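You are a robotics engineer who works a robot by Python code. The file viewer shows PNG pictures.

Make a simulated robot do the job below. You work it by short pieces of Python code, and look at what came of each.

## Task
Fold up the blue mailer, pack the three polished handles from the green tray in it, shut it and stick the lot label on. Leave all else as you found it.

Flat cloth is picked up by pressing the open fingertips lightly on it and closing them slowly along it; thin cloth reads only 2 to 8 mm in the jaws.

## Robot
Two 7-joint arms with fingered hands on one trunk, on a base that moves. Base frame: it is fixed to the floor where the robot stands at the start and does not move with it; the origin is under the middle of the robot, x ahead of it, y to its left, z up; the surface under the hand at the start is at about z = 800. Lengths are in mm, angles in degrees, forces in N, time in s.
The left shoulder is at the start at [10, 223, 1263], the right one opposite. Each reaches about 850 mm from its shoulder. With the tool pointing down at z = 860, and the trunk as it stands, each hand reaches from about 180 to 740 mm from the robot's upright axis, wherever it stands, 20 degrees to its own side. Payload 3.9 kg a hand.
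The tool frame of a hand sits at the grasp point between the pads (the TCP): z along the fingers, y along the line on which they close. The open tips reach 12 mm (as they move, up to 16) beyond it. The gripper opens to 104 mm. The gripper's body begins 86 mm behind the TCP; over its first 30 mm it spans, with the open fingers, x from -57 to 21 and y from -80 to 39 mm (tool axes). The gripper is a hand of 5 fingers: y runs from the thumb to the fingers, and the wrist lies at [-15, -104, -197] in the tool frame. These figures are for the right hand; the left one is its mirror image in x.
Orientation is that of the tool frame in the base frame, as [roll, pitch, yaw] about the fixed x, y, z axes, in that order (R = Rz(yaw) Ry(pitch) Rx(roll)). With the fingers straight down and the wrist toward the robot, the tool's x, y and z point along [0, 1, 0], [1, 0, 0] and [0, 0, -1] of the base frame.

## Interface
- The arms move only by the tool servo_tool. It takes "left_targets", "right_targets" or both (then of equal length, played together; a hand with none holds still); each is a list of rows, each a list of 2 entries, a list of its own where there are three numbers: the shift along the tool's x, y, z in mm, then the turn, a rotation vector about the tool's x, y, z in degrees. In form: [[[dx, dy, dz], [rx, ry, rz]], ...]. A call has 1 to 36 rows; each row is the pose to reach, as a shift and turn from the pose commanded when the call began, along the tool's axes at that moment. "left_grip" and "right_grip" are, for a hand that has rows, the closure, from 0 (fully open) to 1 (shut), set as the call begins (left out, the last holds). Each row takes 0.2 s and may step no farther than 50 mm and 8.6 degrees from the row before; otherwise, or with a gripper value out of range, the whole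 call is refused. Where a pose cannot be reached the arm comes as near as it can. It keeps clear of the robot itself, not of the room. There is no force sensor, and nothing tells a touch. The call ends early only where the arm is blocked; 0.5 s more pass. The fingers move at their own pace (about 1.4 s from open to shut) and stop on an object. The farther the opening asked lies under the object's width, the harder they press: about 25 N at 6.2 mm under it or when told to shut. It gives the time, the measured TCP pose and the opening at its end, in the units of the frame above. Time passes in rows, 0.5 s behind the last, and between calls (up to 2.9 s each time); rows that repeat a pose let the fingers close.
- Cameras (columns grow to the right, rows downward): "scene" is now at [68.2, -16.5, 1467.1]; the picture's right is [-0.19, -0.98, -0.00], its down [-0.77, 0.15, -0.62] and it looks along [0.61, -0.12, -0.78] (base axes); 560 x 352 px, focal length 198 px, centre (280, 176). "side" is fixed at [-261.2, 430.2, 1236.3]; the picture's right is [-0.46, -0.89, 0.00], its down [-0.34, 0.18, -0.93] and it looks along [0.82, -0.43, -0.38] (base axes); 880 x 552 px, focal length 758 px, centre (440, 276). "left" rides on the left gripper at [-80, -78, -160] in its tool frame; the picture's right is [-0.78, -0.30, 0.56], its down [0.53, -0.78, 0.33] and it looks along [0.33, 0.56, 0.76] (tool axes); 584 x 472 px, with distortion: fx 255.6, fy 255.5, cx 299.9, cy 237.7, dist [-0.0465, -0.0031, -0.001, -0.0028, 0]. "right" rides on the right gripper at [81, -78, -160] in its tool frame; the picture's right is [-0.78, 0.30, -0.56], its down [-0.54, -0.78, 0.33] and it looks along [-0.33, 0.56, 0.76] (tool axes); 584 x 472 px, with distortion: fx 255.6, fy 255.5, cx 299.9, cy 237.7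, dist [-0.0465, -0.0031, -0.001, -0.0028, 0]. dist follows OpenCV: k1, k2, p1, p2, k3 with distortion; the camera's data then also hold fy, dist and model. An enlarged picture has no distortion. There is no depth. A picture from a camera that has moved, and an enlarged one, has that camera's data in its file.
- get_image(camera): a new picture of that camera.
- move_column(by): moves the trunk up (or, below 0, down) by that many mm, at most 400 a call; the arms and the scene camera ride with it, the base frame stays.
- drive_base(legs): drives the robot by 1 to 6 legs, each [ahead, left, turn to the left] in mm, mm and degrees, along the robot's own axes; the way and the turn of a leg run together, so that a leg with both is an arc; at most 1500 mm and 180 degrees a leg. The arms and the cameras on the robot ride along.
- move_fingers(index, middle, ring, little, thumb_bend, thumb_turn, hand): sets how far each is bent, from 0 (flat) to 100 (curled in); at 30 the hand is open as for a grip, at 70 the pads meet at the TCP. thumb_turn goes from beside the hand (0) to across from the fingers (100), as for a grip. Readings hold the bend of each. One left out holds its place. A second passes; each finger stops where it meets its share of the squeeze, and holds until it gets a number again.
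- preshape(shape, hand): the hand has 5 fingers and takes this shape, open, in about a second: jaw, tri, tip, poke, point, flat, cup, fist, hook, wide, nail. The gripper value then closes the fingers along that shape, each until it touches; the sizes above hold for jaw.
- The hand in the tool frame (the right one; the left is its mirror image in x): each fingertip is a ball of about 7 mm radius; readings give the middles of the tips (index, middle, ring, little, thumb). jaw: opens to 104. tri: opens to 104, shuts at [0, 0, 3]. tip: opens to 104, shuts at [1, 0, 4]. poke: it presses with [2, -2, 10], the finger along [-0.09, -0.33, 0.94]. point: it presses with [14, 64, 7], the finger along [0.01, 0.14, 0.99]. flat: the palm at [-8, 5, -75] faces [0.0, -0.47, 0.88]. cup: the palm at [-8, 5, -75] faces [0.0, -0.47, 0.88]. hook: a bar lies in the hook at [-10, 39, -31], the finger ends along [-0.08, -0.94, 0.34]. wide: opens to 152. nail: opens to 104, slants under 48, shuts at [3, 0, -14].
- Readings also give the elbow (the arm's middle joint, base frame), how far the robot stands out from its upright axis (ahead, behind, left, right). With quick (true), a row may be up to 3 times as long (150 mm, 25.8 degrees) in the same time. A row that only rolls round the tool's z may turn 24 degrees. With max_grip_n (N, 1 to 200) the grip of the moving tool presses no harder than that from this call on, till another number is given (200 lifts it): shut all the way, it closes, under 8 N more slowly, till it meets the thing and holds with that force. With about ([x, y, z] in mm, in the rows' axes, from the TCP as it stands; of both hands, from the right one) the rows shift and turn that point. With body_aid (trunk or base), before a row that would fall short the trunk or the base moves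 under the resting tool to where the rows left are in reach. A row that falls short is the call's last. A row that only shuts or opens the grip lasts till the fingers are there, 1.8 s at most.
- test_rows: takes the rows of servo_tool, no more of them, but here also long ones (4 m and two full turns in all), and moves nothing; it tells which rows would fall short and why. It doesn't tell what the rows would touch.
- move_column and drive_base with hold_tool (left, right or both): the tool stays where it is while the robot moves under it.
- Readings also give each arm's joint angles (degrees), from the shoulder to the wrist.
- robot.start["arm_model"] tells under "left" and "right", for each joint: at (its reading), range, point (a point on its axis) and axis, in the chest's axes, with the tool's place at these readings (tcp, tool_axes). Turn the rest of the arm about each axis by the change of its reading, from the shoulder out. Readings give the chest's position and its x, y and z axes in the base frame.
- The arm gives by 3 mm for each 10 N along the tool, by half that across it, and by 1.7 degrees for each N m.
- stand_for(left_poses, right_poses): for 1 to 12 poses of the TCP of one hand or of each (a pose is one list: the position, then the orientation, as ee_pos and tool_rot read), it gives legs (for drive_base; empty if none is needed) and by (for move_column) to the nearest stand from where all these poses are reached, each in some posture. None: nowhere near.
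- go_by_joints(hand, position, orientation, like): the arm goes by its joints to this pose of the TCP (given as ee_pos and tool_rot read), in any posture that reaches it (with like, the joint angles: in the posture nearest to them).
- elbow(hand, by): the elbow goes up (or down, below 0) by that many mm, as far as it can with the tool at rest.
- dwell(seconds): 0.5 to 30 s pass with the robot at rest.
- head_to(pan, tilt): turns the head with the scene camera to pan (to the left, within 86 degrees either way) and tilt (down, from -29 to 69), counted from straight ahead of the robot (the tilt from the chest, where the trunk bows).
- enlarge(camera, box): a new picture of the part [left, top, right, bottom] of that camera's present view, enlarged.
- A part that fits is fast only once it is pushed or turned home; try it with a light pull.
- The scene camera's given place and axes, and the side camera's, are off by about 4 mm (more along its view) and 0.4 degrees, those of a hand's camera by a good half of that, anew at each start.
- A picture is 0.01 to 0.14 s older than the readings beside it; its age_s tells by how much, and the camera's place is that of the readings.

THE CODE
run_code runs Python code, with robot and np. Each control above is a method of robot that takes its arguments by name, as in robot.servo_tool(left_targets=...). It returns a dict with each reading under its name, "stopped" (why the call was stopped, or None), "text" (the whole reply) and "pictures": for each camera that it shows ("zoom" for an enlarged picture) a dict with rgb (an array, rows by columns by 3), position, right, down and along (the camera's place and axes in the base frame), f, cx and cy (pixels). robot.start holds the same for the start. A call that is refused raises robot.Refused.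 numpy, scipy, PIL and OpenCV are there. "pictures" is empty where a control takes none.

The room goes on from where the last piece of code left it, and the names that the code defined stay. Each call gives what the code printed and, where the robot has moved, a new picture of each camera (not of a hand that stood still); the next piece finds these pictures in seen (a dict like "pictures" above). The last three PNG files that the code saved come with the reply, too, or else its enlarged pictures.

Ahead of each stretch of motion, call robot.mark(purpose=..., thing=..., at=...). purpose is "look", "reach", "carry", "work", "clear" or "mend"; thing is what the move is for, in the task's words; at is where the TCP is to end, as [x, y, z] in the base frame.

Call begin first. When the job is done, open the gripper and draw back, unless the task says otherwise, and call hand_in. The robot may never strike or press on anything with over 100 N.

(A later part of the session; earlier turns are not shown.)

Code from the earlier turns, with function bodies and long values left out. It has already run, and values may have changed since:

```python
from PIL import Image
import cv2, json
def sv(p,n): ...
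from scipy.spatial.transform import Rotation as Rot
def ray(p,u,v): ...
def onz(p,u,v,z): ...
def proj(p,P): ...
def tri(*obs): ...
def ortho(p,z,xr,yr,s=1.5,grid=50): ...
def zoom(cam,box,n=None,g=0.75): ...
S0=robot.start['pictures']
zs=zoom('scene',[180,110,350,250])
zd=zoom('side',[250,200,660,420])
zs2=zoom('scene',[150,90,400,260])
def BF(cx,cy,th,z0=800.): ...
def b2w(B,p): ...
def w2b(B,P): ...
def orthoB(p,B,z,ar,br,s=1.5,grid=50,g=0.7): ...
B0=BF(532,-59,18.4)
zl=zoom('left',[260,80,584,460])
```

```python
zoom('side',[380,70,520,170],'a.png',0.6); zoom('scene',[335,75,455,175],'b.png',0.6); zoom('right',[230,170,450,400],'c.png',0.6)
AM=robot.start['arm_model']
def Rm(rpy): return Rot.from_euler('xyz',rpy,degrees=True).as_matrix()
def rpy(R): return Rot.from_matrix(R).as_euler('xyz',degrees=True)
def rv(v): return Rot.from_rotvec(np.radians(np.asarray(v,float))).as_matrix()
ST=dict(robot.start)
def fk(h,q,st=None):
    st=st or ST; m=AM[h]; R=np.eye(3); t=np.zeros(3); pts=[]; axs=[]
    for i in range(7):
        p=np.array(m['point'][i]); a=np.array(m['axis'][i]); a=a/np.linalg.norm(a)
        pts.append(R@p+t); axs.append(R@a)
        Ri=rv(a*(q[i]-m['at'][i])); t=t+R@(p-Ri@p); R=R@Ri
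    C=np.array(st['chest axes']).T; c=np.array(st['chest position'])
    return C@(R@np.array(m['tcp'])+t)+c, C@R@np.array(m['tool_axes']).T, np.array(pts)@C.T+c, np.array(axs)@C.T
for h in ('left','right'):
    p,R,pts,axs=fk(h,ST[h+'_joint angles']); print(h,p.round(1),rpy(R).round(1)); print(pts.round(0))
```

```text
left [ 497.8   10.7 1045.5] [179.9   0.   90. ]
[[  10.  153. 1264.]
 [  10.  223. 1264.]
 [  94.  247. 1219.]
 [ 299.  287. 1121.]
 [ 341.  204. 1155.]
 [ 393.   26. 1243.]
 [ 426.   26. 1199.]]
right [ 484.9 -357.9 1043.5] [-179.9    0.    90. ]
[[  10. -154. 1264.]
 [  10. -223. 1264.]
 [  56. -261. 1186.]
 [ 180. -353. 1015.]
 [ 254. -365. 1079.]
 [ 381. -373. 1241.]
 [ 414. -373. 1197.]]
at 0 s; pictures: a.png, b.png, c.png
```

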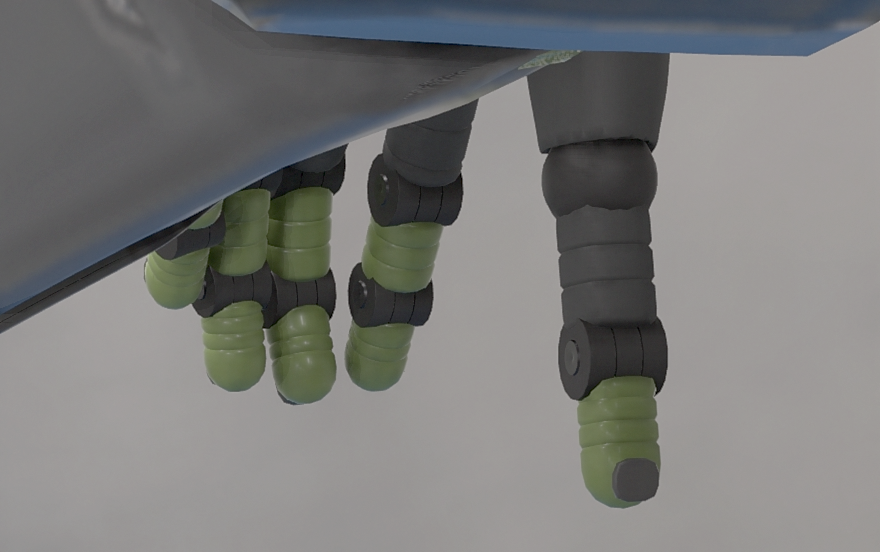

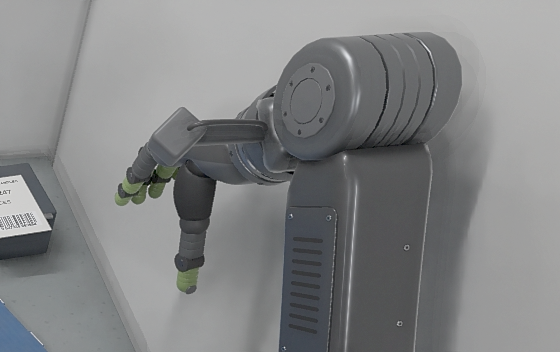

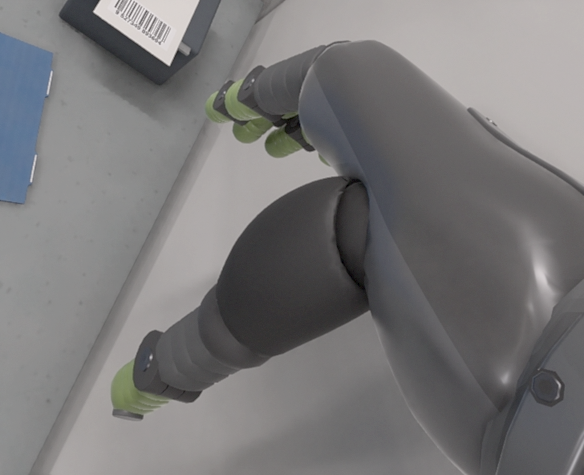

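```python
from scipy.spatial.transform import Slerp
from scipy.optimize import least_squares
RD=np.array([[0,1,0],[1,0,0],[0,0,-1.]]).T   # fingers down, y ahead
def Rz(a): return rv([0,0,a])
def Rx(a): return rv([a,0,0])
def Ry(a): return rv([0,a,0])
CMD={}
def upd(r):
    for k,v in r.items():
        if k not in('pictures','text','stopped'): ST[k]=v
    return r
def meas(h): return np.array(ST[h+'_ee_pos'],float),Rm(ST[h+'_tool_rot'])
def sync(*hs):
    for h in hs or ('left','right'): CMD[h]=meas(h)
sync()
def ang(R1,R2): return np.degrees(np.linalg.norm(Rot.from_matrix(R1.T@R2).as_rotvec()))
def lerp(A,Bp,t):
    w=Rot.from_matrix(A[1].T@Bp[1]).as_rotvec()
    return A[0]+(Bp[0]-A[0])*t, A[1]@Rot.from_rotvec(w*t).as_matrix()
def dense(start,wps,step=35,astep=7.5,n=None):
    P=[start]+[(np.array(p,float),R) for p,R in wps]
    c=[max(np.linalg.norm(P[i+1][0]-P[i][0])/step,ang(P[i][1],P[i+1][1])/astep,1e-6) for i in range(len(P)-1)]
    s=np.r_[0,np.cumsum(c)]; n=n or max(1,int(np.ceil(s[-1]))); out=[]
    for k in range(1,n+1):
        x=s[-1]*k/n; i=min(np.searchsorted(s,x,side='left')-1,len(c)-1); i=max(i,0)
        out.append(lerp(P[i],P[i+1],(x-s[i])/c[i]))
    return out
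def torows(h,poses):
    p0,R0=CMD[h]
    return [[(R0.T@(p-p0)).round(2).tolist(),np.degrees(Rot.from_matrix(R0.T@R).as_rotvec()).round(3).tolist()] for p,R in poses]
def rep(hs=('left','right')):
    for h in hs:
        p,R=meas(h)
        print(h,'pos',p.round(1),'rpy',np.round(ST[h+'_tool_rot'],1),'err',(p-CMD[h][0]).round(1),'aerr',round(ang(R,CMD[h][1]),1),'gap',ST[h+'_finger_gap'],'\n   q',ST[h+'_joint angles'],'elbow',ST[h+'_elbow'],'\n   bend',ST[h+'_bend'],'tips',ST[h+'_fingertips'])
LAST={}
def play(L=None,R=None,lg=None,rg=None,quiet=False,**kw):
    n=max(len(L or []),len(R or []))
    if L: L=L+[L[-1]]*(n-len(L))
    if R: R=R+[R[-1]]*(n-len(R))
    for i in range(0,n,36):
        a=dict(kw)
        if L:
            a['left_targets']=torows('left',L[i:i+36])
            if lg is not None and i==0: a['left_grip']=lg
        if R:
            a['right_targets']=torows('right',R[i:i+36])
            if rg is not None and i==0: a['right_grip']=rg
        r=upd(robot.servo_tool(**a)); LAST['r']=r
        if L: CMD['left']=L[i:i+36][-1]
        if R: CMD['right']=R[i:i+36][-1]
        if r['stopped']:
            print('STOPPED',r['stopped']); print(r['text']); rep(); raise RuntimeError('stopped')
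    if not quiet: rep([h for h,x in(('left',L),('right',R)) if x])
    return r
def test(L=None,R=None):
    a={}
    if L: a['left_targets']=torows('left',L)
    if R: a['right_targets']=torows('right',R)
    print(robot.test_rows(**a)['text'])
def ik(h,p,R,q0,st=None,w=0.02):
    lo,hi=np.array(AM[h]['range']).T; q0=np.clip(np.array(q0,float),lo+0.1,hi-0.1)
    def f(q):
        P,Q,_,_=fk(h,q,st)
        return np.r_[P-p,3*np.degrees(Rot.from_matrix(Q@R.T).as_rotvec()),w*(q-q0)]
    s=least_squares(f,q0,bounds=(lo,hi)); P,Q,pts,_=fk(h,s.x,st)
    return s.x,np.linalg.norm(P-p),ang(Q,R),pts
def sim(h,poses,st=None,q=None,every=1):
    q=ST[h+'_joint angles'] if q is None else q
    for i,(p,R) in enumerate(poses):
        q,e,ea,pts=ik(h,p,R,q,st)
        if i%every==0 or i==len(poses)-1 or e>2: print(i,'tcp',p.round(0),'q',q.round(0),'e',round(e,1),round(ea,1),'elb',pts[3].round(0),'wr',pts[5].round(0))
    return q
def at(tipw,R,tip): return np.asarray(tipw,float)-R@np.asarray(tip,float),R
B1=BF(440,-20,-4)
st1=dict(ST); st1['chest position']=list(np.array(ST['chest position'])+[0,60,0])
tip=[5,14,-5]
P=[]
for th in range(0,131,10):
    r_=205; t=np.radians(th)
    P.append(at(b2w(B1,[76+r_*np.cos(t),-122,5+r_*np.sin(t)]),B1['R']@Ry(-min(th*0.5,40))@RD,tip))
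q=sim('right',dense(CMD['right'],[P[0]]),st1,every=20); sim('right',P,st1,q)
print(robot.stand_for(right_poses=[list(p-[0,60,0])+list(rpy(R)) for p,R in P[::3]])['text'])
```

```text
0 tcp [ 505. -341. 1020.] q [ 31.  25.  13.  99.  26. -98.  -7.] e 0.0 0.0 elb [ 177. -306. 1020.] wr [ 401. -356. 1218.]
10 tcp [ 697. -165.  800.] q [ 62.   1.  -6.   7.   2. -30.   7.] e 5.7 1.4 elb [ 307. -168. 1125.] wr [ 582. -173.  997.]
0 tcp [ 697. -165.  800.] q [ 62.   1.  -6.   7.   2. -30.   7.] e 5.7 1.4 elb [ 308. -168. 1125.] wr [ 582. -173.  997.]
1 tcp [ 695. -165.  834.] q [ 50.   3.  -6.  35.   1. -43.   8.] e 0.0 0.0 elb [ 273. -176. 1069.] wr [ 573. -172. 1022.]
2 tcp [ 686. -165.  868.] q [ 43.   4.  -6.  53.   0. -49.   9.] e 0.0 0.0 elb [ 246. -182. 1036.] wr [ 548. -170. 1044.]
3 tcp [ 672. -164.  899.] q [ 37.   4.  -6.  67.  -1. -52.  10.] e 0.0 0.0 elb [ 221. -185. 1013.] wr [ 519. -168. 1063.]
4 tcp [ 652. -162.  927.] q [ 31.   5.  -5.  79.  -2. -53.  10.] e 0.0 0.0 elb [ 195. -187.  994.] wr [ 486. -166. 1077.]
5 tcp [ 628. -160.  952.] q [ 25.   5.  -5.  90.  -3. -54.  11.] e 0.0 0.0 elb [ 167. -189.  977.] wr [ 449. -163. 1086.]
6 tcp [ 600. -158.  971.] q [ 19.   5.  -5. 100.  -5. -53.  12.] e 0.0 0.0 elb [ 136. -189.  963.] wr [ 410. -160. 1090.]
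7 tcp [ 568. -156.  986.] q [ 13.   5.  -5. 109.  -7. -50.  12.] e 0.0 0.0 elb [ 101. -188.  950.] wr [ 369. -157. 1087.]
8 tcp [ 535. -154.  994.] q [  5.   4.  -4. 116. -10. -45.  13.] e 0.0 0.0 elb [  59. -184.  941.] wr [ 328. -155. 1078.]
9 tcp [ 499. -151.  997.] q [ -0.   4.  -5. 123. -10. -46.  13.] e 0.0 0.0 elb [  27. -183.  937.] wr [ 292. -152. 1081.]
10 tcp [ 464. -149.  994.] q [ -7.   3.  -5. 129. -12. -46.  13.] e 0.0 0.0 elb [ -10. -181.  937.] wr [ 257. -150. 1078.]
11 tcp [ 430. -147.  985.] q [-14.   3.  -5. 133. -13. -43.  13.] e 0.0 0.0 elb [ -52. -177.  942.] wr [ 222. -147. 1069.]
12 tcp [ 397. -144.  970.] q [-22.   2.  -5. 135. -15. -37.  14.] e 0.0 0.0 elb [ -95. -171.  954.] wr [ 190. -145. 1054.]
13 tcp [ 368. -142.  949.] q [-30.   0.  -5. 136. -17. -30.  15.] e 0.0 0.0 elb [-135. -163.  970.] wr [ 161. -143. 1033.]
legs: [[225.0, 150.0, 0.0]]
by: 0.0
at 0 s; pictures: scene, side
```

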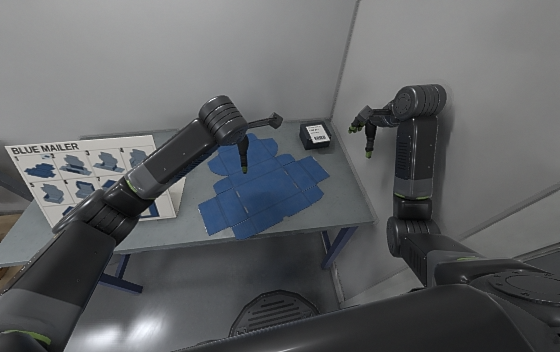

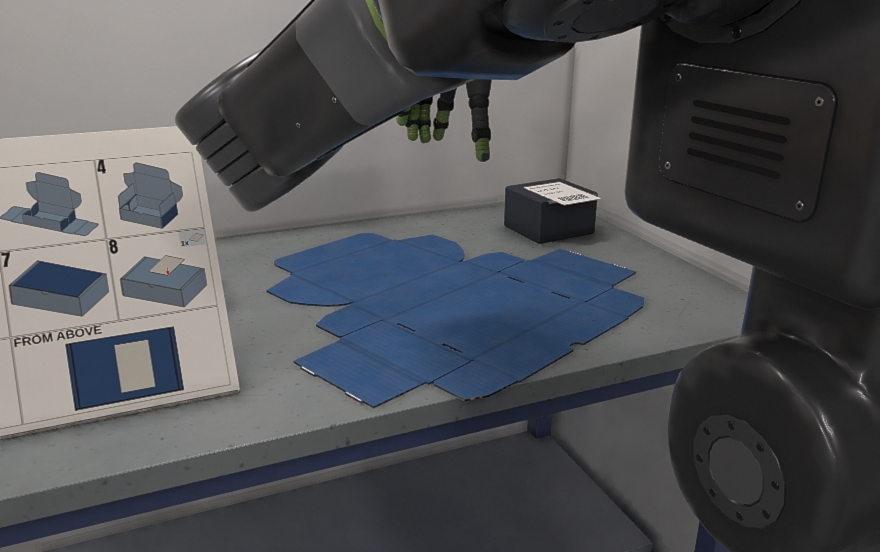

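```python
B0=BF(531.5,-57,18.4)
RL0=B0['R']@Rz(-90)@RD
pL=b2w(B0,[5,0,50])
robot.mark(purpose='reach',thing='blue mailer',at=pL.tolist())
r=upd(robot.drive_base(legs=[[35,60,0]])); print(r['text']); sync()
P=dense(CMD['left'],[(pL,RL0)])
sim('left',P,every=3); test(L=P)
```

```text
clock: 1.7
left_ee_pos: [535.3, 68.9, 1042.3]
left_tool_rot: [-179.8, -0.1, 90.0]
left_finger_gap: 103.1
left_shape: jaw
left_bend: [30.0, 30.0, 30.0, 30.0, 30.0, 97.0]
left_fingertips: [[-6.4, 58.3, 3.5], [11.0, 59.0, 3.5], [28.0, 60.7, 0.4], [42.9, 56.8, -18.6], [0.3, -59.0, 1.8]]
left_joint angles: [61.8, 14.2, -59.6, 101.2, 28.9, -101.0, 62.1]
left_elbow: [335.3, 348.2, 1121.5]
right_ee_pos: [522.6, -299.4, 1041.5]
right_tool_rot: [-179.9, -0.2, 89.9]
right_finger_gap: 103.7
right_shape: jaw
right_bend: [30.0, 30.0, 30.0, 30.0, 30.0, 97.0]
right_fingertips: [[6.6, 58.6, 2.9], [-11.2, 59.7, 4.2], [-28.5, 58.6, -0.4], [-42.9, 57.4, -19.3], [0.1, -59.2, 2.0]]
right_joint angles: [30.5, 22.7, 10.8, 108.8, 24.3, -104.9, -2.3]
right_elbow: [213.0, -292.7, 1012.4]
trunk travel left (down, up): [-377.0, 14.0]
robot x, y, heading: [35.2, 57.9, 0.2]
stands out: [576.0, 312.0, 354.0, 422.0]
chest position: [9.2, 58.6, 1262.6]
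chest axes: [[1.0, -0.0001, -0.0033], [0.0001, 1.0, 0.0003], [0.0033, -0.0003, 1.0]]
head pan, tilt: [-11.2, 51.2]
0 tcp [ 535.   56. 1023.] q [ 60.  14. -61. 100.  30. -95.  57.] e 0.0 0.0 elb [ 331.  347. 1112.] wr [ 434.   84. 1221.]
3 tcp [536.  19. 965.] q [ 57.  15. -65.  93.  35. -76.  38.] e 0.0 0.0 elb [ 322.  347. 1095.] wr [ 452.   82. 1163.]
6 tcp [536. -18. 908.] q [ 56.  11. -69.  80.  47. -60.  13.] e 0.0 0.0 elb [ 320.  328. 1086.] wr [ 481.   71. 1105.]
9 tcp [536. -55. 850.] q [ 55.   2. -69.  59.  66. -52. -25.] e 0.0 0.0 elb [ 319.  275. 1080.] wr [ 518.   48. 1047.]
every row is in reach
left fingertips at the last pose, as now bent (base frame): [[548.0, -111.0, 849.0], [564.0, -107.0, 848.0], [580.0, -102.0, 852.0], [594.0, -95.0, 871.0], [516.0, 2.0, 850.0]]
at 2 s; pictures: scene, right, left, side
```

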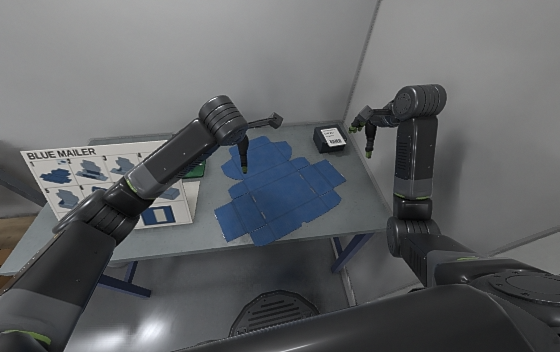

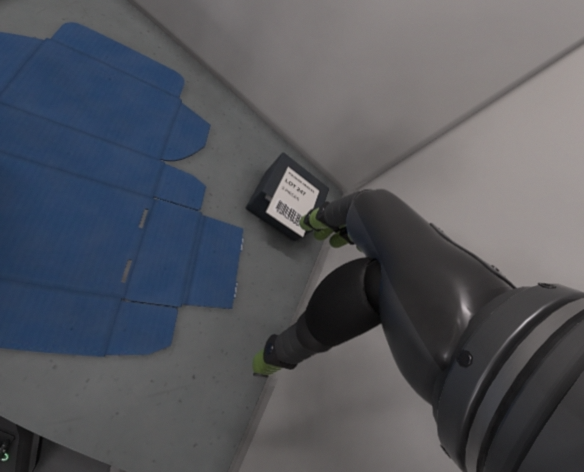

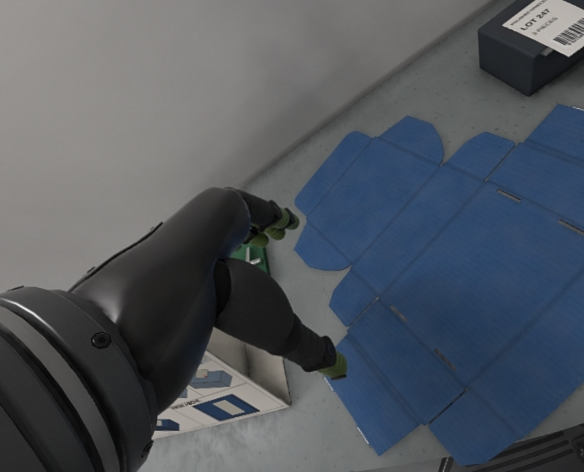

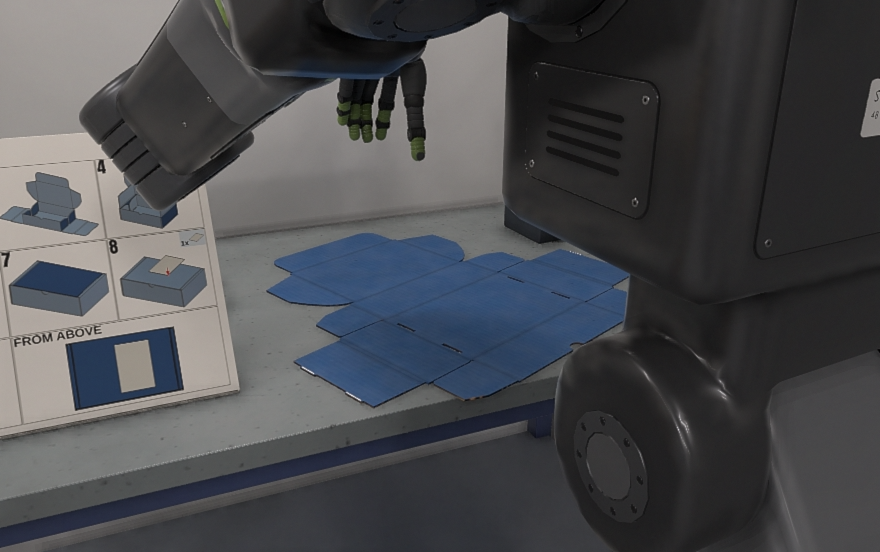

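```python
S1={k:v for k,v in seen.items()}
pL=b2w(B0,[5,0,30])
robot.mark(purpose='reach',thing='blue mailer',at=pL.tolist())
play(L=dense(CMD['left'],[(pL,RL0)],step=30),lg=0.1)
```

```text
left pos [535.2 -55.7 831.5] rpy [179.7  -0.3  18.6] err [-1.  -0.3  1.5] aerr 0.5 gap 96.2 
   q [54.6, 2.1, -72.0, 57.4, 67.2, -48.5, -26.2] elbow [318.0, 276.1, 1076.5] 
   bend [33.0, 34.0, 34.0, 34.0, 33.0, 98.0] tips [[-5.6, 54.5, 4.5], [11.1, 54.7, 4.1], [28.4, 55.3, 0.1], [43.5, 53.9, -17.0], [0.6, -55.2, 2.6]]
at 5 s; pictures: scene, left, side
```

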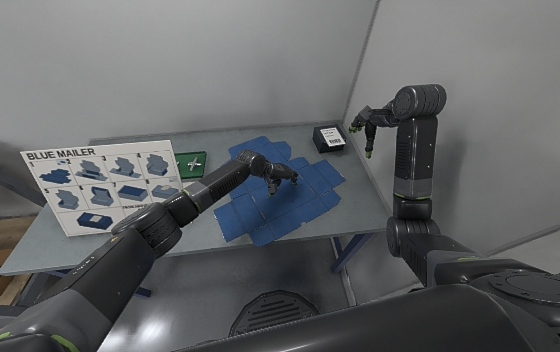

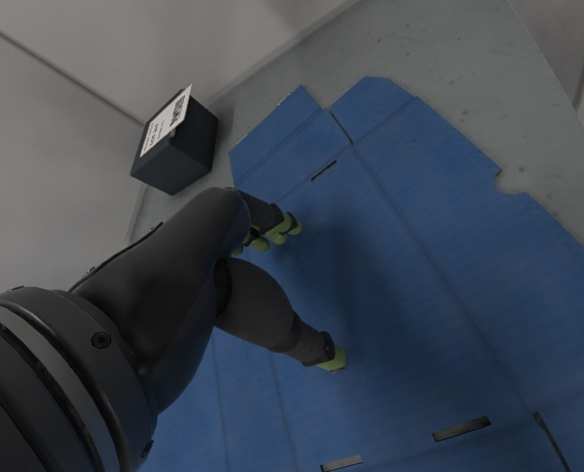

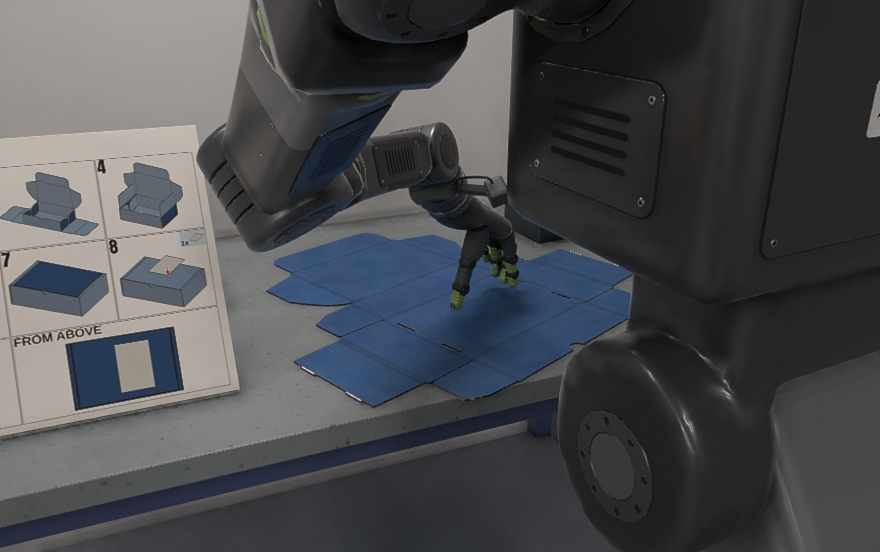

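```python
S2={k:v for k,v in seen.items()}
zb=zoom('scene',[15,135,200,245],'a.png'); zt=zoom('scene',[155,135,235,190],'b.png')
ims=[orthoB(S2['left'],B0,z,(-160,110),(-280,150),1.3) for z in (3,)]
Image.fromarray(orthoB(S2['left'],B0,3,(-160,110),(-280,150),2.2)).save('c.png')
```

```text
at 5 s; pictures: a.png, b.png, c.png
```

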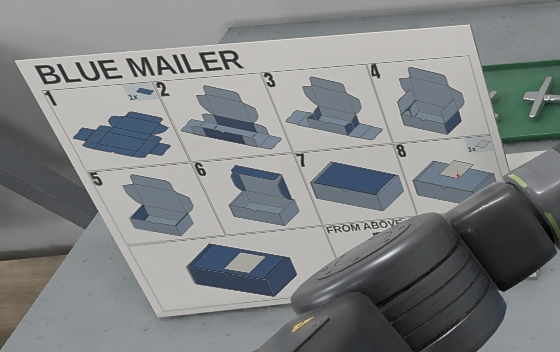

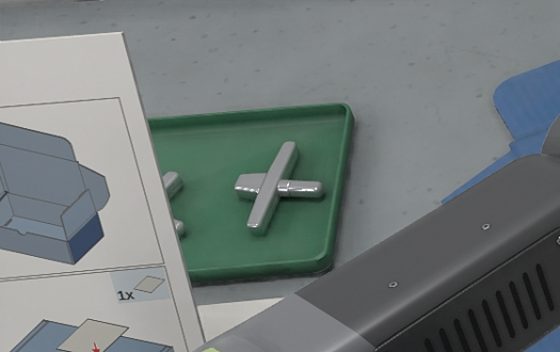

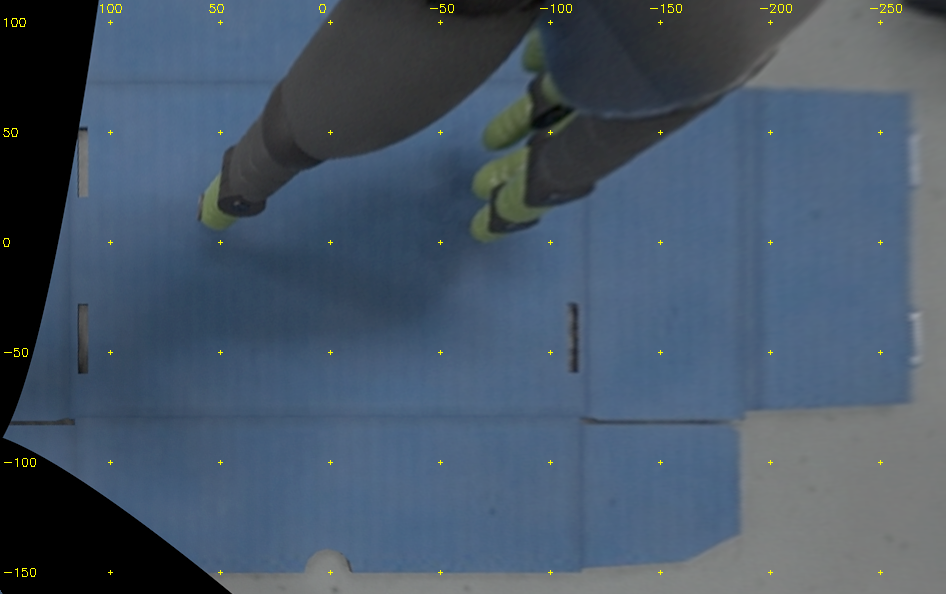

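```python
B0=BF(529,-57.5,18.4)
pL=b2w(B0,[5,0,9.5])
robot.mark(purpose='reach',thing='blue mailer',at=pL.tolist())
play(L=dense(CMD['left'],[(pL,RL0)],step=8))
```

```text
left pos [534.3 -55.5 814.3] rpy [179.5  -0.5  18.6] err [0.6 0.4 4.8] aerr 0.7 gap 94.7 
   q [53.0, 1.3, -71.9, 54.8, 67.4, -46.4, -28.7] elbow [310.0, 269.6, 1071.4] 
   bend [33.0, 34.0, 34.0, 34.0, 34.0, 98.0] tips [[-6.3, 52.9, 5.1], [11.1, 54.7, 4.1], [28.4, 55.3, 0.1], [43.5, 53.9, -17.0], [0.1, -54.1, 3.4]]
at 6 s; pictures: scene, left, side
```

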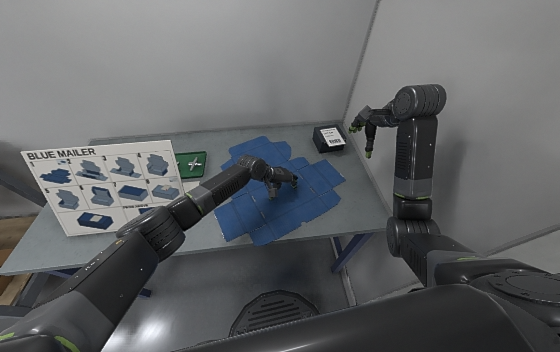

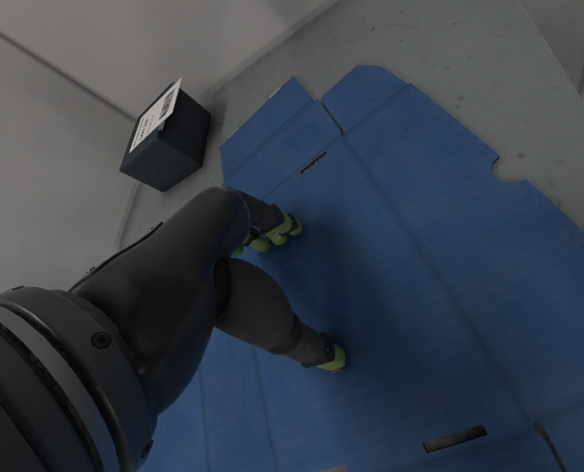

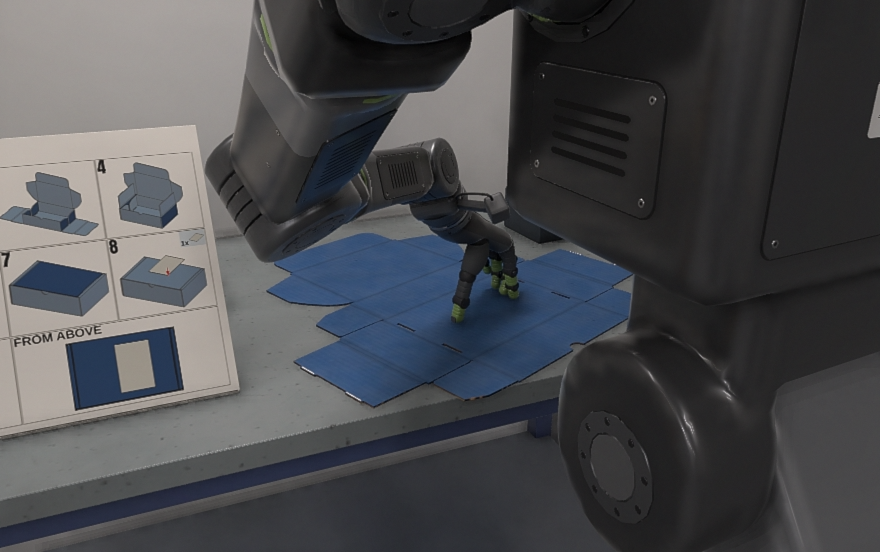

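```python
B1=BF(432,-20,-4.3)
RL1=B1['R']@Rz(-90)@RD
pL1=b2w(B1,[5,0,9.5])
robot.mark(purpose='work',thing='blue mailer',at=pL1.tolist())
r=upd(robot.preshape(shape='nail',hand='right')); rep(['right'])
L=dense(CMD['left'],[(pL1,RL1)],n=12)
R=dense(CMD['right'],[(b2w(B1,[255,-175,70]),B1['R']@RD)],n=12)
sim('right',R,every=4); test(L,R)
play(L,R,rg=0.72)
```

```text
right pos [ 521.5 -300.9 1040. ] rpy [-179.9   -0.2   89.9] err [-1.1 -1.5 -1.5] aerr 0.0 gap 98.8 
   q [30.6, 22.6, 10.7, 108.7, 24.2, -104.9, -2.2] elbow [213.5, -296.3, 1011.5] 
   bend [31.0, 90.0, 93.0, 92.0, 33.0, 97.0] tips [[0.0, 58.4, 2.8], [-8.9, -3.8, -42.9], [-25.4, -7.4, -51.8], [-36.4, -8.9, -54.5], [0.1, -59.2, 2.0]]
0 tcp [ 535. -292. 1027.] q [  31.   21.    9.  106.   22. -101.   -2.] e 0.0 0.0 elb [ 217. -287. 1011.] wr [ 431. -307. 1225.]
4 tcp [ 585. -264.  970.] q [ 31.  17.   3.  94.  16. -89.  -1.] e 0.0 0.0 elb [ 225. -259. 1005.] wr [ 481. -276. 1167.]
8 tcp [ 636. -235.  913.] q [ 35.  12.  -1.  78.  10. -76.   1.] e 0.0 0.0 elb [ 244. -231. 1011.] wr [ 530. -244. 1110.]
11 tcp [ 673. -214.  870.] q [ 40.   8.  -3.  62.   7. -65.   3.] e 0.0 0.0 elb [ 268. -211. 1026.] wr [ 568. -221. 1067.]
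every row is in reach
left fingertips at the last pose, as now bent (base frame): [[426.0, -69.0, 806.0], [443.0, -73.0, 807.0], [460.0, -76.0, 811.0], [475.0, -76.0, 828.0], [439.0, 29.0, 807.0]]
right fingertips at the last pose, as now bent (base frame): [[729.0, -217.0, 868.0], [668.0, -222.0, 914.0], [662.0, -237.0, 923.0], [660.0, -248.0, 926.0], [612.0, -209.0, 869.0]]
left pos [437.1 -19.8 814.3] rpy [179.5  -0.2  -4.3] err [0.1 0.6 4.8] aerr 0.5 gap 94.2 
   q [49.4, 13.0, -75.5, 75.8, 75.7, -54.1, -43.8] elbow [295.4, 337.6, 1056.3] 
   bend [34.0, 35.0, 34.0, 34.0, 34.0, 98.0] tips [[-6.0, 52.1, 5.5], [12.7, 52.8, 3.1], [28.4, 55.3, 0.1], [43.5, 53.9, -17.0], [1.5, -52.5, 3.3]]
right pos [ 672.3 -212.9  871.1] rpy [ 1.797e+02 -1.000e-01  8.590e+01] err [-0.9  0.7  1.1] aerr 0.4 gap 28.8 
   q [39.4, 12.4, -10.0, 63.4, 11.4, -64.3, 8.0] elbow [262.4, -230.9, 1030.0] 
   bend [71.0, 93.0, 95.0, 96.0, 50.0, 100.0] tips [[1.3, 22.0, -13.2], [-9.3, -3.9, -46.5], [-25.7, -7.0, -54.9], [-37.4, -8.1, -61.9], [2.2, -22.8, -15.0]]
at 10 s; pictures: scene, right, left, side
```

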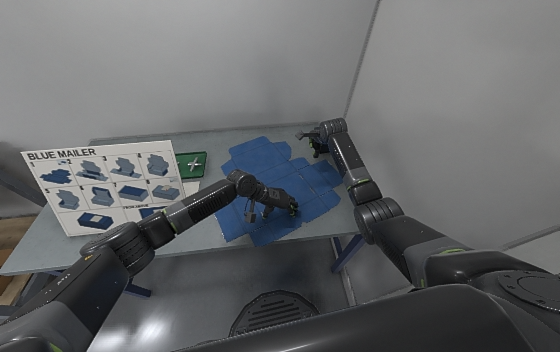

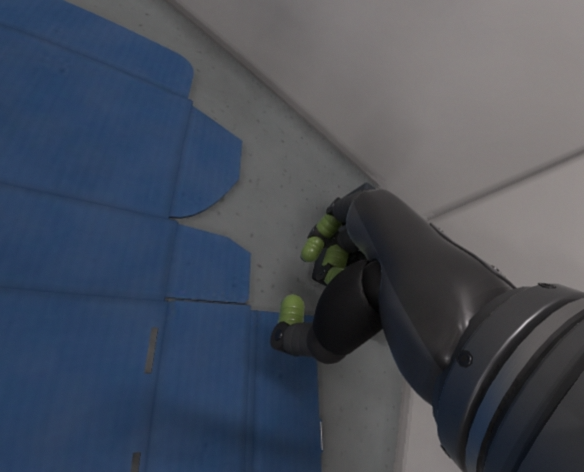

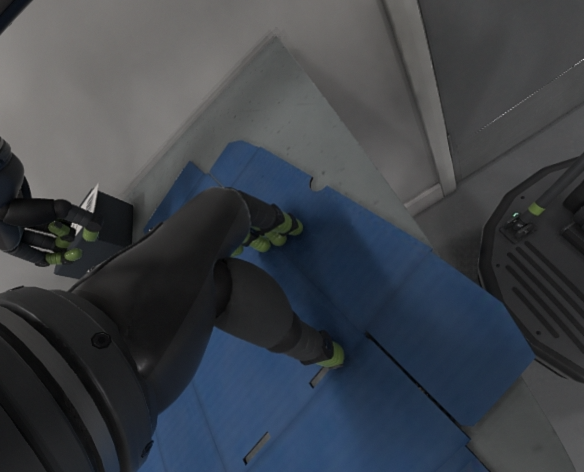

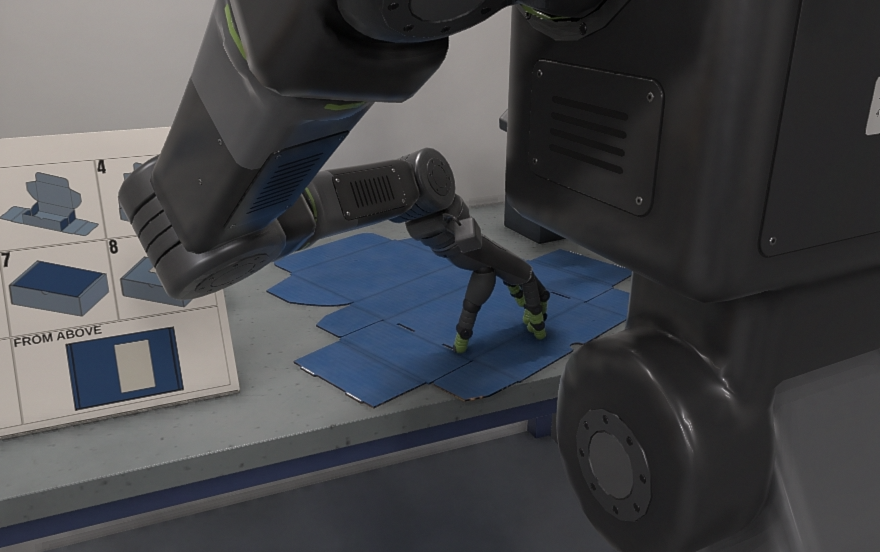

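```python
S3={k:v for k,v in seen.items()}
zd2=zoom('side',[250,200,660,420])
g=lambda p:cv2.cvtColor(np.asarray(p['rgb']).astype(np.uint8),cv2.COLOR_RGB2GRAY).astype(np.float32)
A,Bq=g(zd),g(zd2)
for (u,v) in [(120,400),(265,475),(45,235),(460,460),(60,175),(335,312),(150,310)]:
    t=A[v-18:v+18,u-18:u+18]; s=Bq[v-28:v+28,u-28:u+28]
    m=cv2.matchTemplate(s,t,cv2.TM_CCOEFF_NORMED); j=np.unravel_index(m.argmax(),m.shape); print((u,v),j[1]-10,j[0]-10,m.max().round(2))
zoom('left',[0,170,140,290],'a.png',0.55); zoom('right',[250,190,400,370],'b.png',0.55)
Image.fromarray(orthoB(S3['right'],B0,3,(-100,400),(-330,150),1.8)).save('c.png')
```

```text
(120, 400) -1 0 0.98
(265, 475) 0 0 0.95
(45, 235) 0 0 0.99
(460, 460) 1 1 0.68
(60, 175) 10 5 0.5
(335, 312) -1 0 0.97
(150, 310) 0 0 0.98
at 10 s; pictures: a.png, b.png, c.png
```

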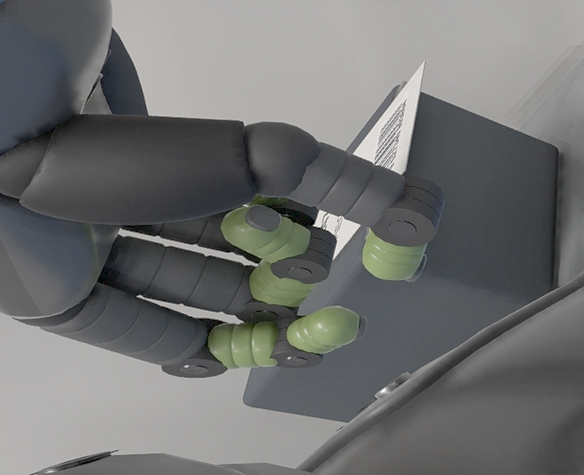

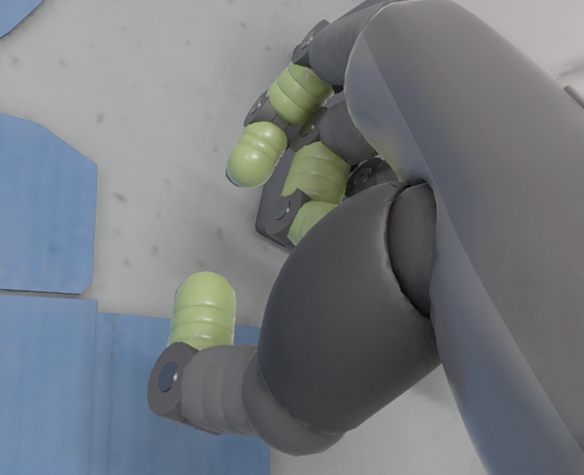

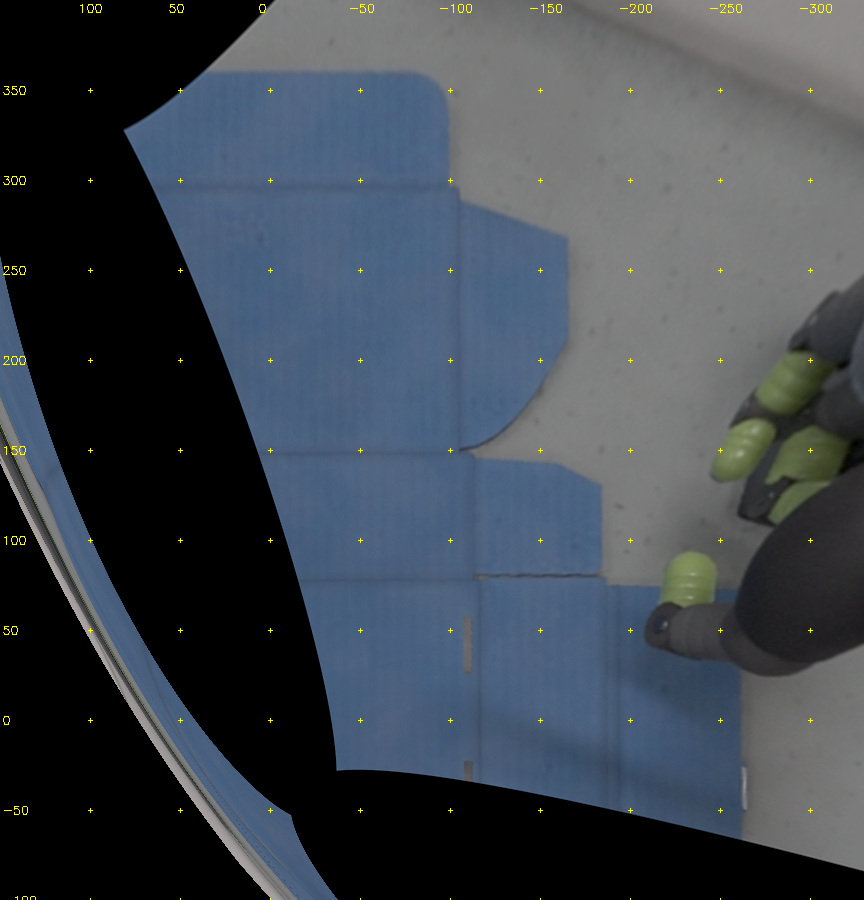

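```python
za=zoom('left',[0,170,140,290]); zb_=zoom('right',[250,190,400,370])
pR,RR=meas('right')
def intool(X): return (RR.T@(np.array(X)-pR)).round(1)
for n,a,b in [('thumb IP hub',(404,228),(168,376)),('thumb tip',(392,256),(204,300)),('index tip',(340,326),(252,162)),('index DIP hub',(290,359),(256,110))]:
    X,e=tri((za,*a),(zb_,*b)); print(n,intool(X),e)
def onx(p,u,v,x):
    o,d=ray(p,u,v); o=RR.T@(o-pR); d=RR.T@d; return (o+d*(x-o[0])/d[0]).round(1)
print('cam in tool',intool(za['position']))
for n,u,v,x in [('th nail tip',420,280,2),('th nail root',427,255,2),('IP hub',404,228,10),('idx nail tip',358,316,1),('idx nail root',360,342,1),('idx DIP hub',290,359,9),('idx PIP hub',197,365,10),('th MCP',280,160,0)]: print(n,onx(za,u,v,x))
zoom('left',[70,215,115,270],'a.png',0.5)
```

```text
thumb IP hub [  8.  -43.7 -17.5] [0.8, 0.8]
thumb tip [  2.7 -21.9 -12.6] [1.2, 1.2]
index tip [ 0.8 24.6 -9.3] [1.0, 1.0]
index DIP hub [  9.9  35.8 -17.3] [0.3, 0.3]
cam in tool [ 256.3 -326.8 -101.2]
th nail tip [  2.  -14.9  -1.4]
th nail root [  2.  -28.6  -5.3]
IP hub [ 10.  -47.2 -18.6]
idx nail tip [ 1.  14.5 -7.6]
idx nail root [ 1.  29.2 -1.2]
idx DIP hub [  9.   36.7 -17. ]
idx PIP hub [ 10.   49.5 -36.8]
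th MCP [  0.  -48.2 -51.6]
at 10 s; pictures: a.png
```

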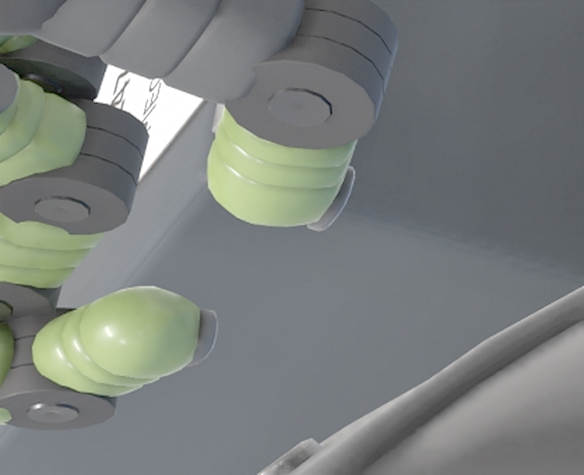

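```python
B0=BF(529.5,-58,18.4)
RL0=B0['R']@Rz(-90)@RD; RR0=B0['R']@RD
TN=np.array([2,-15,-3.5]); TT=np.array([2.2,-22.5,-14])
goal=at(b2w(B0,[-162,-55,14]),RR0,TN)
robot.mark(purpose='reach',thing='front wall of the blue mailer',at=goal[0].tolist())
r=upd(robot.move_fingers(index=92,hand='right'))
L=dense(CMD['left'],[(CMD['left'][0]+[0,0,18],CMD['left'][1]),(b2w(B0,[10,15,28]),RL0),(b2w(B0,[10,15,9.5]),RL0)],n=12)
R=dense(CMD['right'],[(b2w(B0,[-60,-150,70]),B0['R']@Rz(-8)@RD),(goal[0]+[0,0,25],RR0),goal],n=12)
sim('right',R,every=4); test(L,R)
play(L,R)
```

```text
0 tcp [ 647. -215.  870.] q [ 35.  14. -10.  70.  14. -67.   6.] e 0.0 0.0 elb [ 244. -241. 1016.] wr [ 542. -226. 1067.]
4 tcp [ 544. -218.  870.] q [ 17.  22.  -6.  96.  24. -73.   0.] e 0.0 0.0 elb [ 155. -283.  980.] wr [ 443. -248. 1067.]
8 tcp [ 453. -183.  849.] q [  1.  23.  -6. 112.  25. -72.  -0.] e 0.0 0.0 elb [  72. -291.  964.] wr [ 356. -225. 1047.]
11 tcp [ 408. -158.  810.] q [ -7.  22.  -8. 115.  22. -65.  -2.] e 0.0 0.0 elb [  25. -285.  961.] wr [ 314. -206. 1008.]
every row is in reach
left fingertips at the last pose, as now bent (base frame): [[544.0, -91.0, 806.0], [560.0, -86.0, 807.0], [577.0, -83.0, 811.0], [591.0, -77.0, 828.0], [517.0, 8.0, 807.0]]
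right fingertips at the last pose, as now bent (base frame): [[398.0, -156.0, 846.0], [405.0, -168.0, 858.0], [407.0, -184.0, 866.0], [410.0, -196.0, 873.0], [384.0, -164.0, 826.0]]
left pos [533.4 -40.9 814.1] rpy [179.5  -0.3  18.2] err [-0.9 -0.3  4.6] aerr 0.6 gap 94.2 
   q [52.5, 3.3, -71.1, 56.5, 68.2, -47.3, -30.4] elbow [311.2, 283.9, 1067.4] 
   bend [34.0, 35.0, 34.0, 34.0, 33.0, 98.0] tips [[-6.6, 54.1, 3.3], [12.1, 53.0, 4.0], [28.4, 55.3, 0.1], [43.5, 53.9, -17.0], [-0.4, -54.9, 3.2]]
right pos [ 406.9 -157.1  811. ] rpy [-1.798e+02  1.000e-01  1.083e+02] err [-1.1  1.4  0.5] aerr 0.2 gap 14.1 
   q [-7.4, 22.6, -8.8, 115.3, 22.0, -66.1, -1.1] elbow [23.5, -288.1, 961.1] 
   bend [92.0, 93.0, 95.0, 96.0, 50.0, 100.0] tips [[3.8, -15.3, -43.2], [-9.3, -3.9, -46.5], [-25.7, -7.0, -54.9], [-37.4, -8.1, -61.9], [2.2, -22.8, -15.0]]
at 15 s; pictures: scene, right, left, side
```

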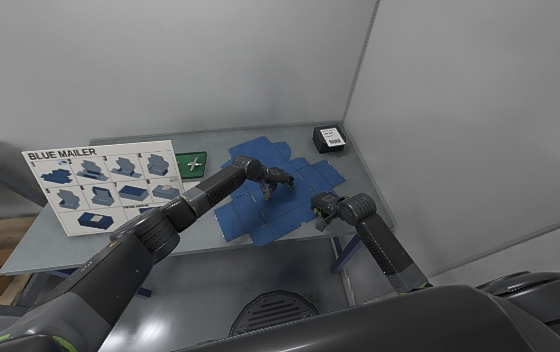

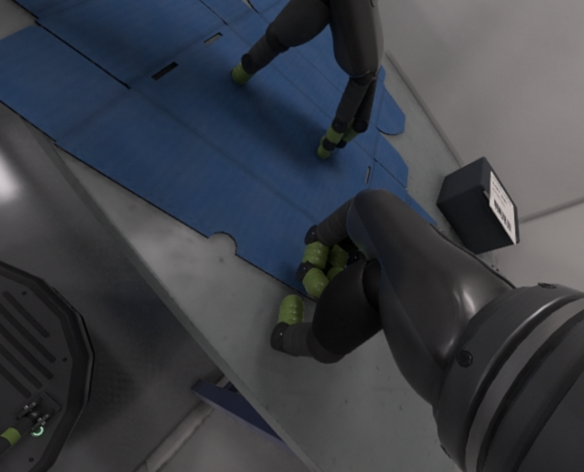

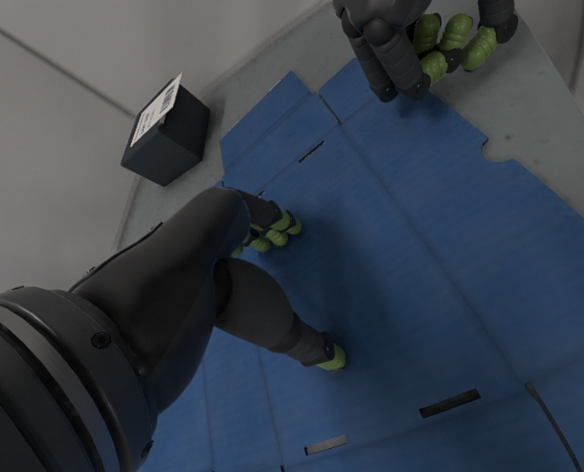

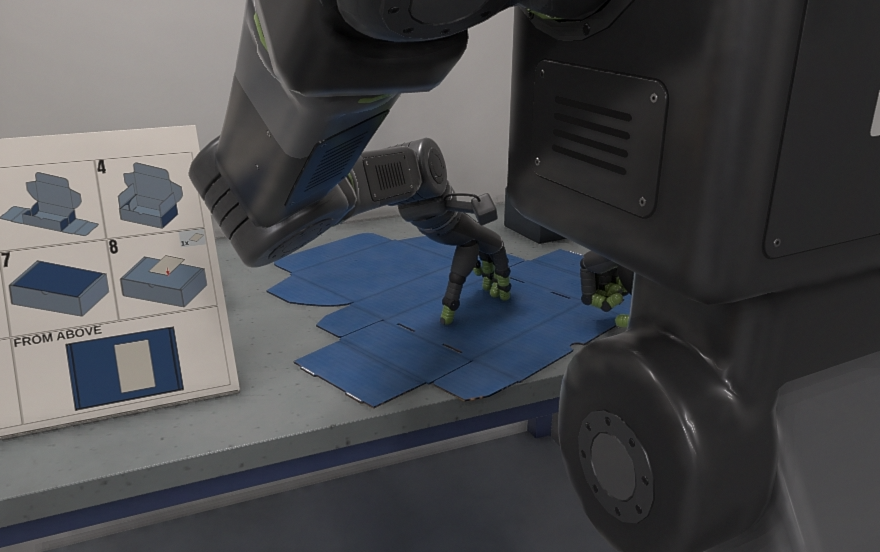

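```python
S4={k:v for k,v in seen.items()}
za=zoom('left',[360,0,540,140],'a.png',0.55)
Image.fromarray(orthoB(S4['right'],B0,3,(-200,100),(-150,200),2.2)).save('b.png')
pR,RR=meas('right')
zc=zoom('side',[560,240,660,350],'c.png',0.55)
```

```text
at 15 s; pictures: a.png, b.png, c.png
```

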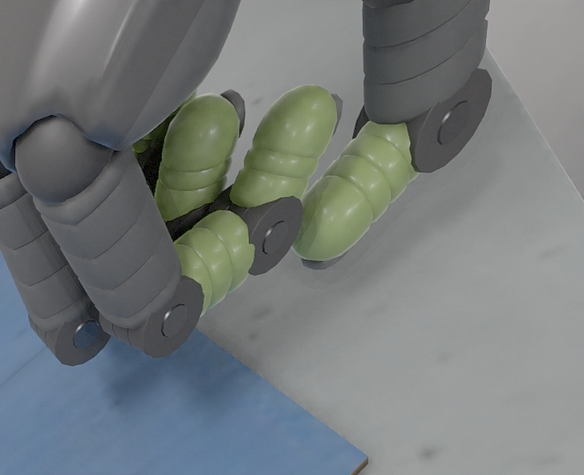

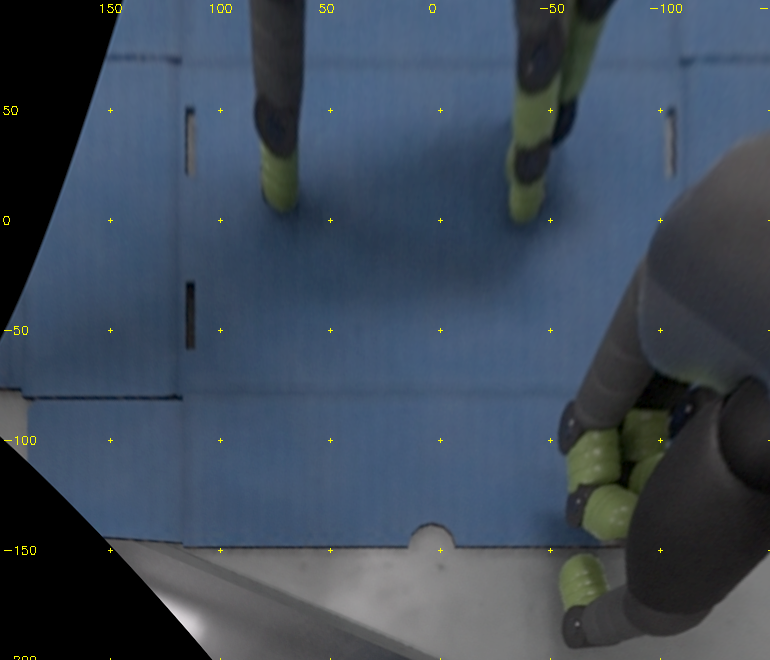

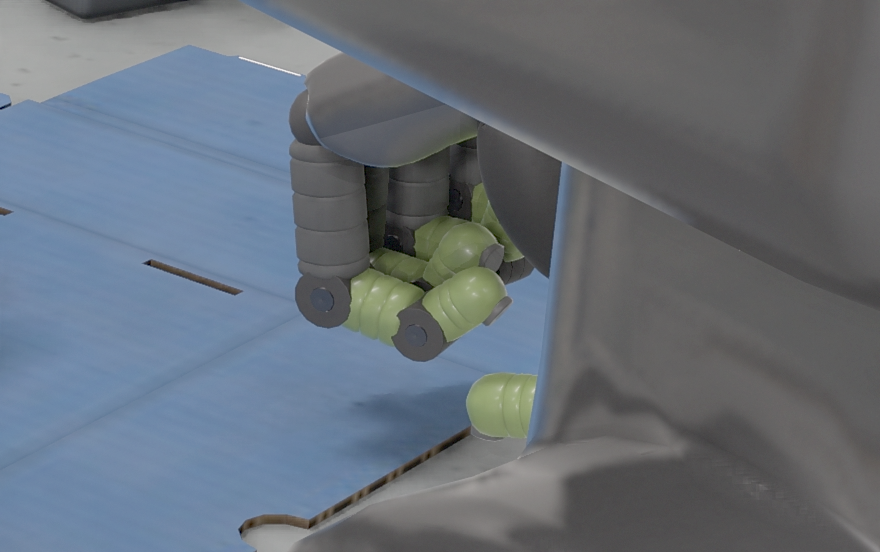

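```python
w=[at(b2w(B0,[-157,-55,-3.5]),RR0,TN),at(b2w(B0,[-143,-55,-3.5]),RR0,TN)]
robot.mark(purpose='work',thing='front wall of the blue mailer',at=w[-1][0].tolist())
R=dense(CMD['right'],w[:1],n=3)+dense(w[0],w[1:],n=3)
play(R=R); rep(['left'])
zoom('left',[400,20,540,140],'a.png',0.55); zoom('side',[560,270,660,350],'b.png',0.55)
```

```text
right pos [ 424.2 -152.5  793.3] rpy [-1.797e+02  1.000e-01  1.083e+02] err [-1.8 -0.   0.3] aerr 0.3 gap 14.4 
   q [-4.6, 21.1, -10.5, 109.8, 21.3, -63.6, -2.0] elbow [39.5, -279.2, 955.6] 
   bend [92.0, 93.0, 95.0, 96.0, 50.0, 100.0] tips [[3.8, -15.3, -43.2], [-9.3, -3.9, -46.5], [-25.7, -7.0, -54.9], [-37.4, -8.1, -61.9], [2.1, -22.9, -14.4]]
left pos [533.7 -40.6 813.7] rpy [179.5  -0.2  18.2] err [-0.6  0.   4.2] aerr 0.6 gap 95.6 
   q [52.5, 3.4, -71.0, 56.4, 68.2, -47.3, -30.4] elbow [311.2, 283.9, 1067.4] 
   bend [34.0, 33.0, 34.0, 34.0, 33.0, 98.0] tips [[-6.6, 54.1, 3.3], [12.1, 55.5, 3.2], [28.4, 55.3, 0.1], [43.5, 53.9, -17.0], [-0.4, -54.9, 3.2]]
at 17 s; pictures: scene, right, side, a.png, b.png
```

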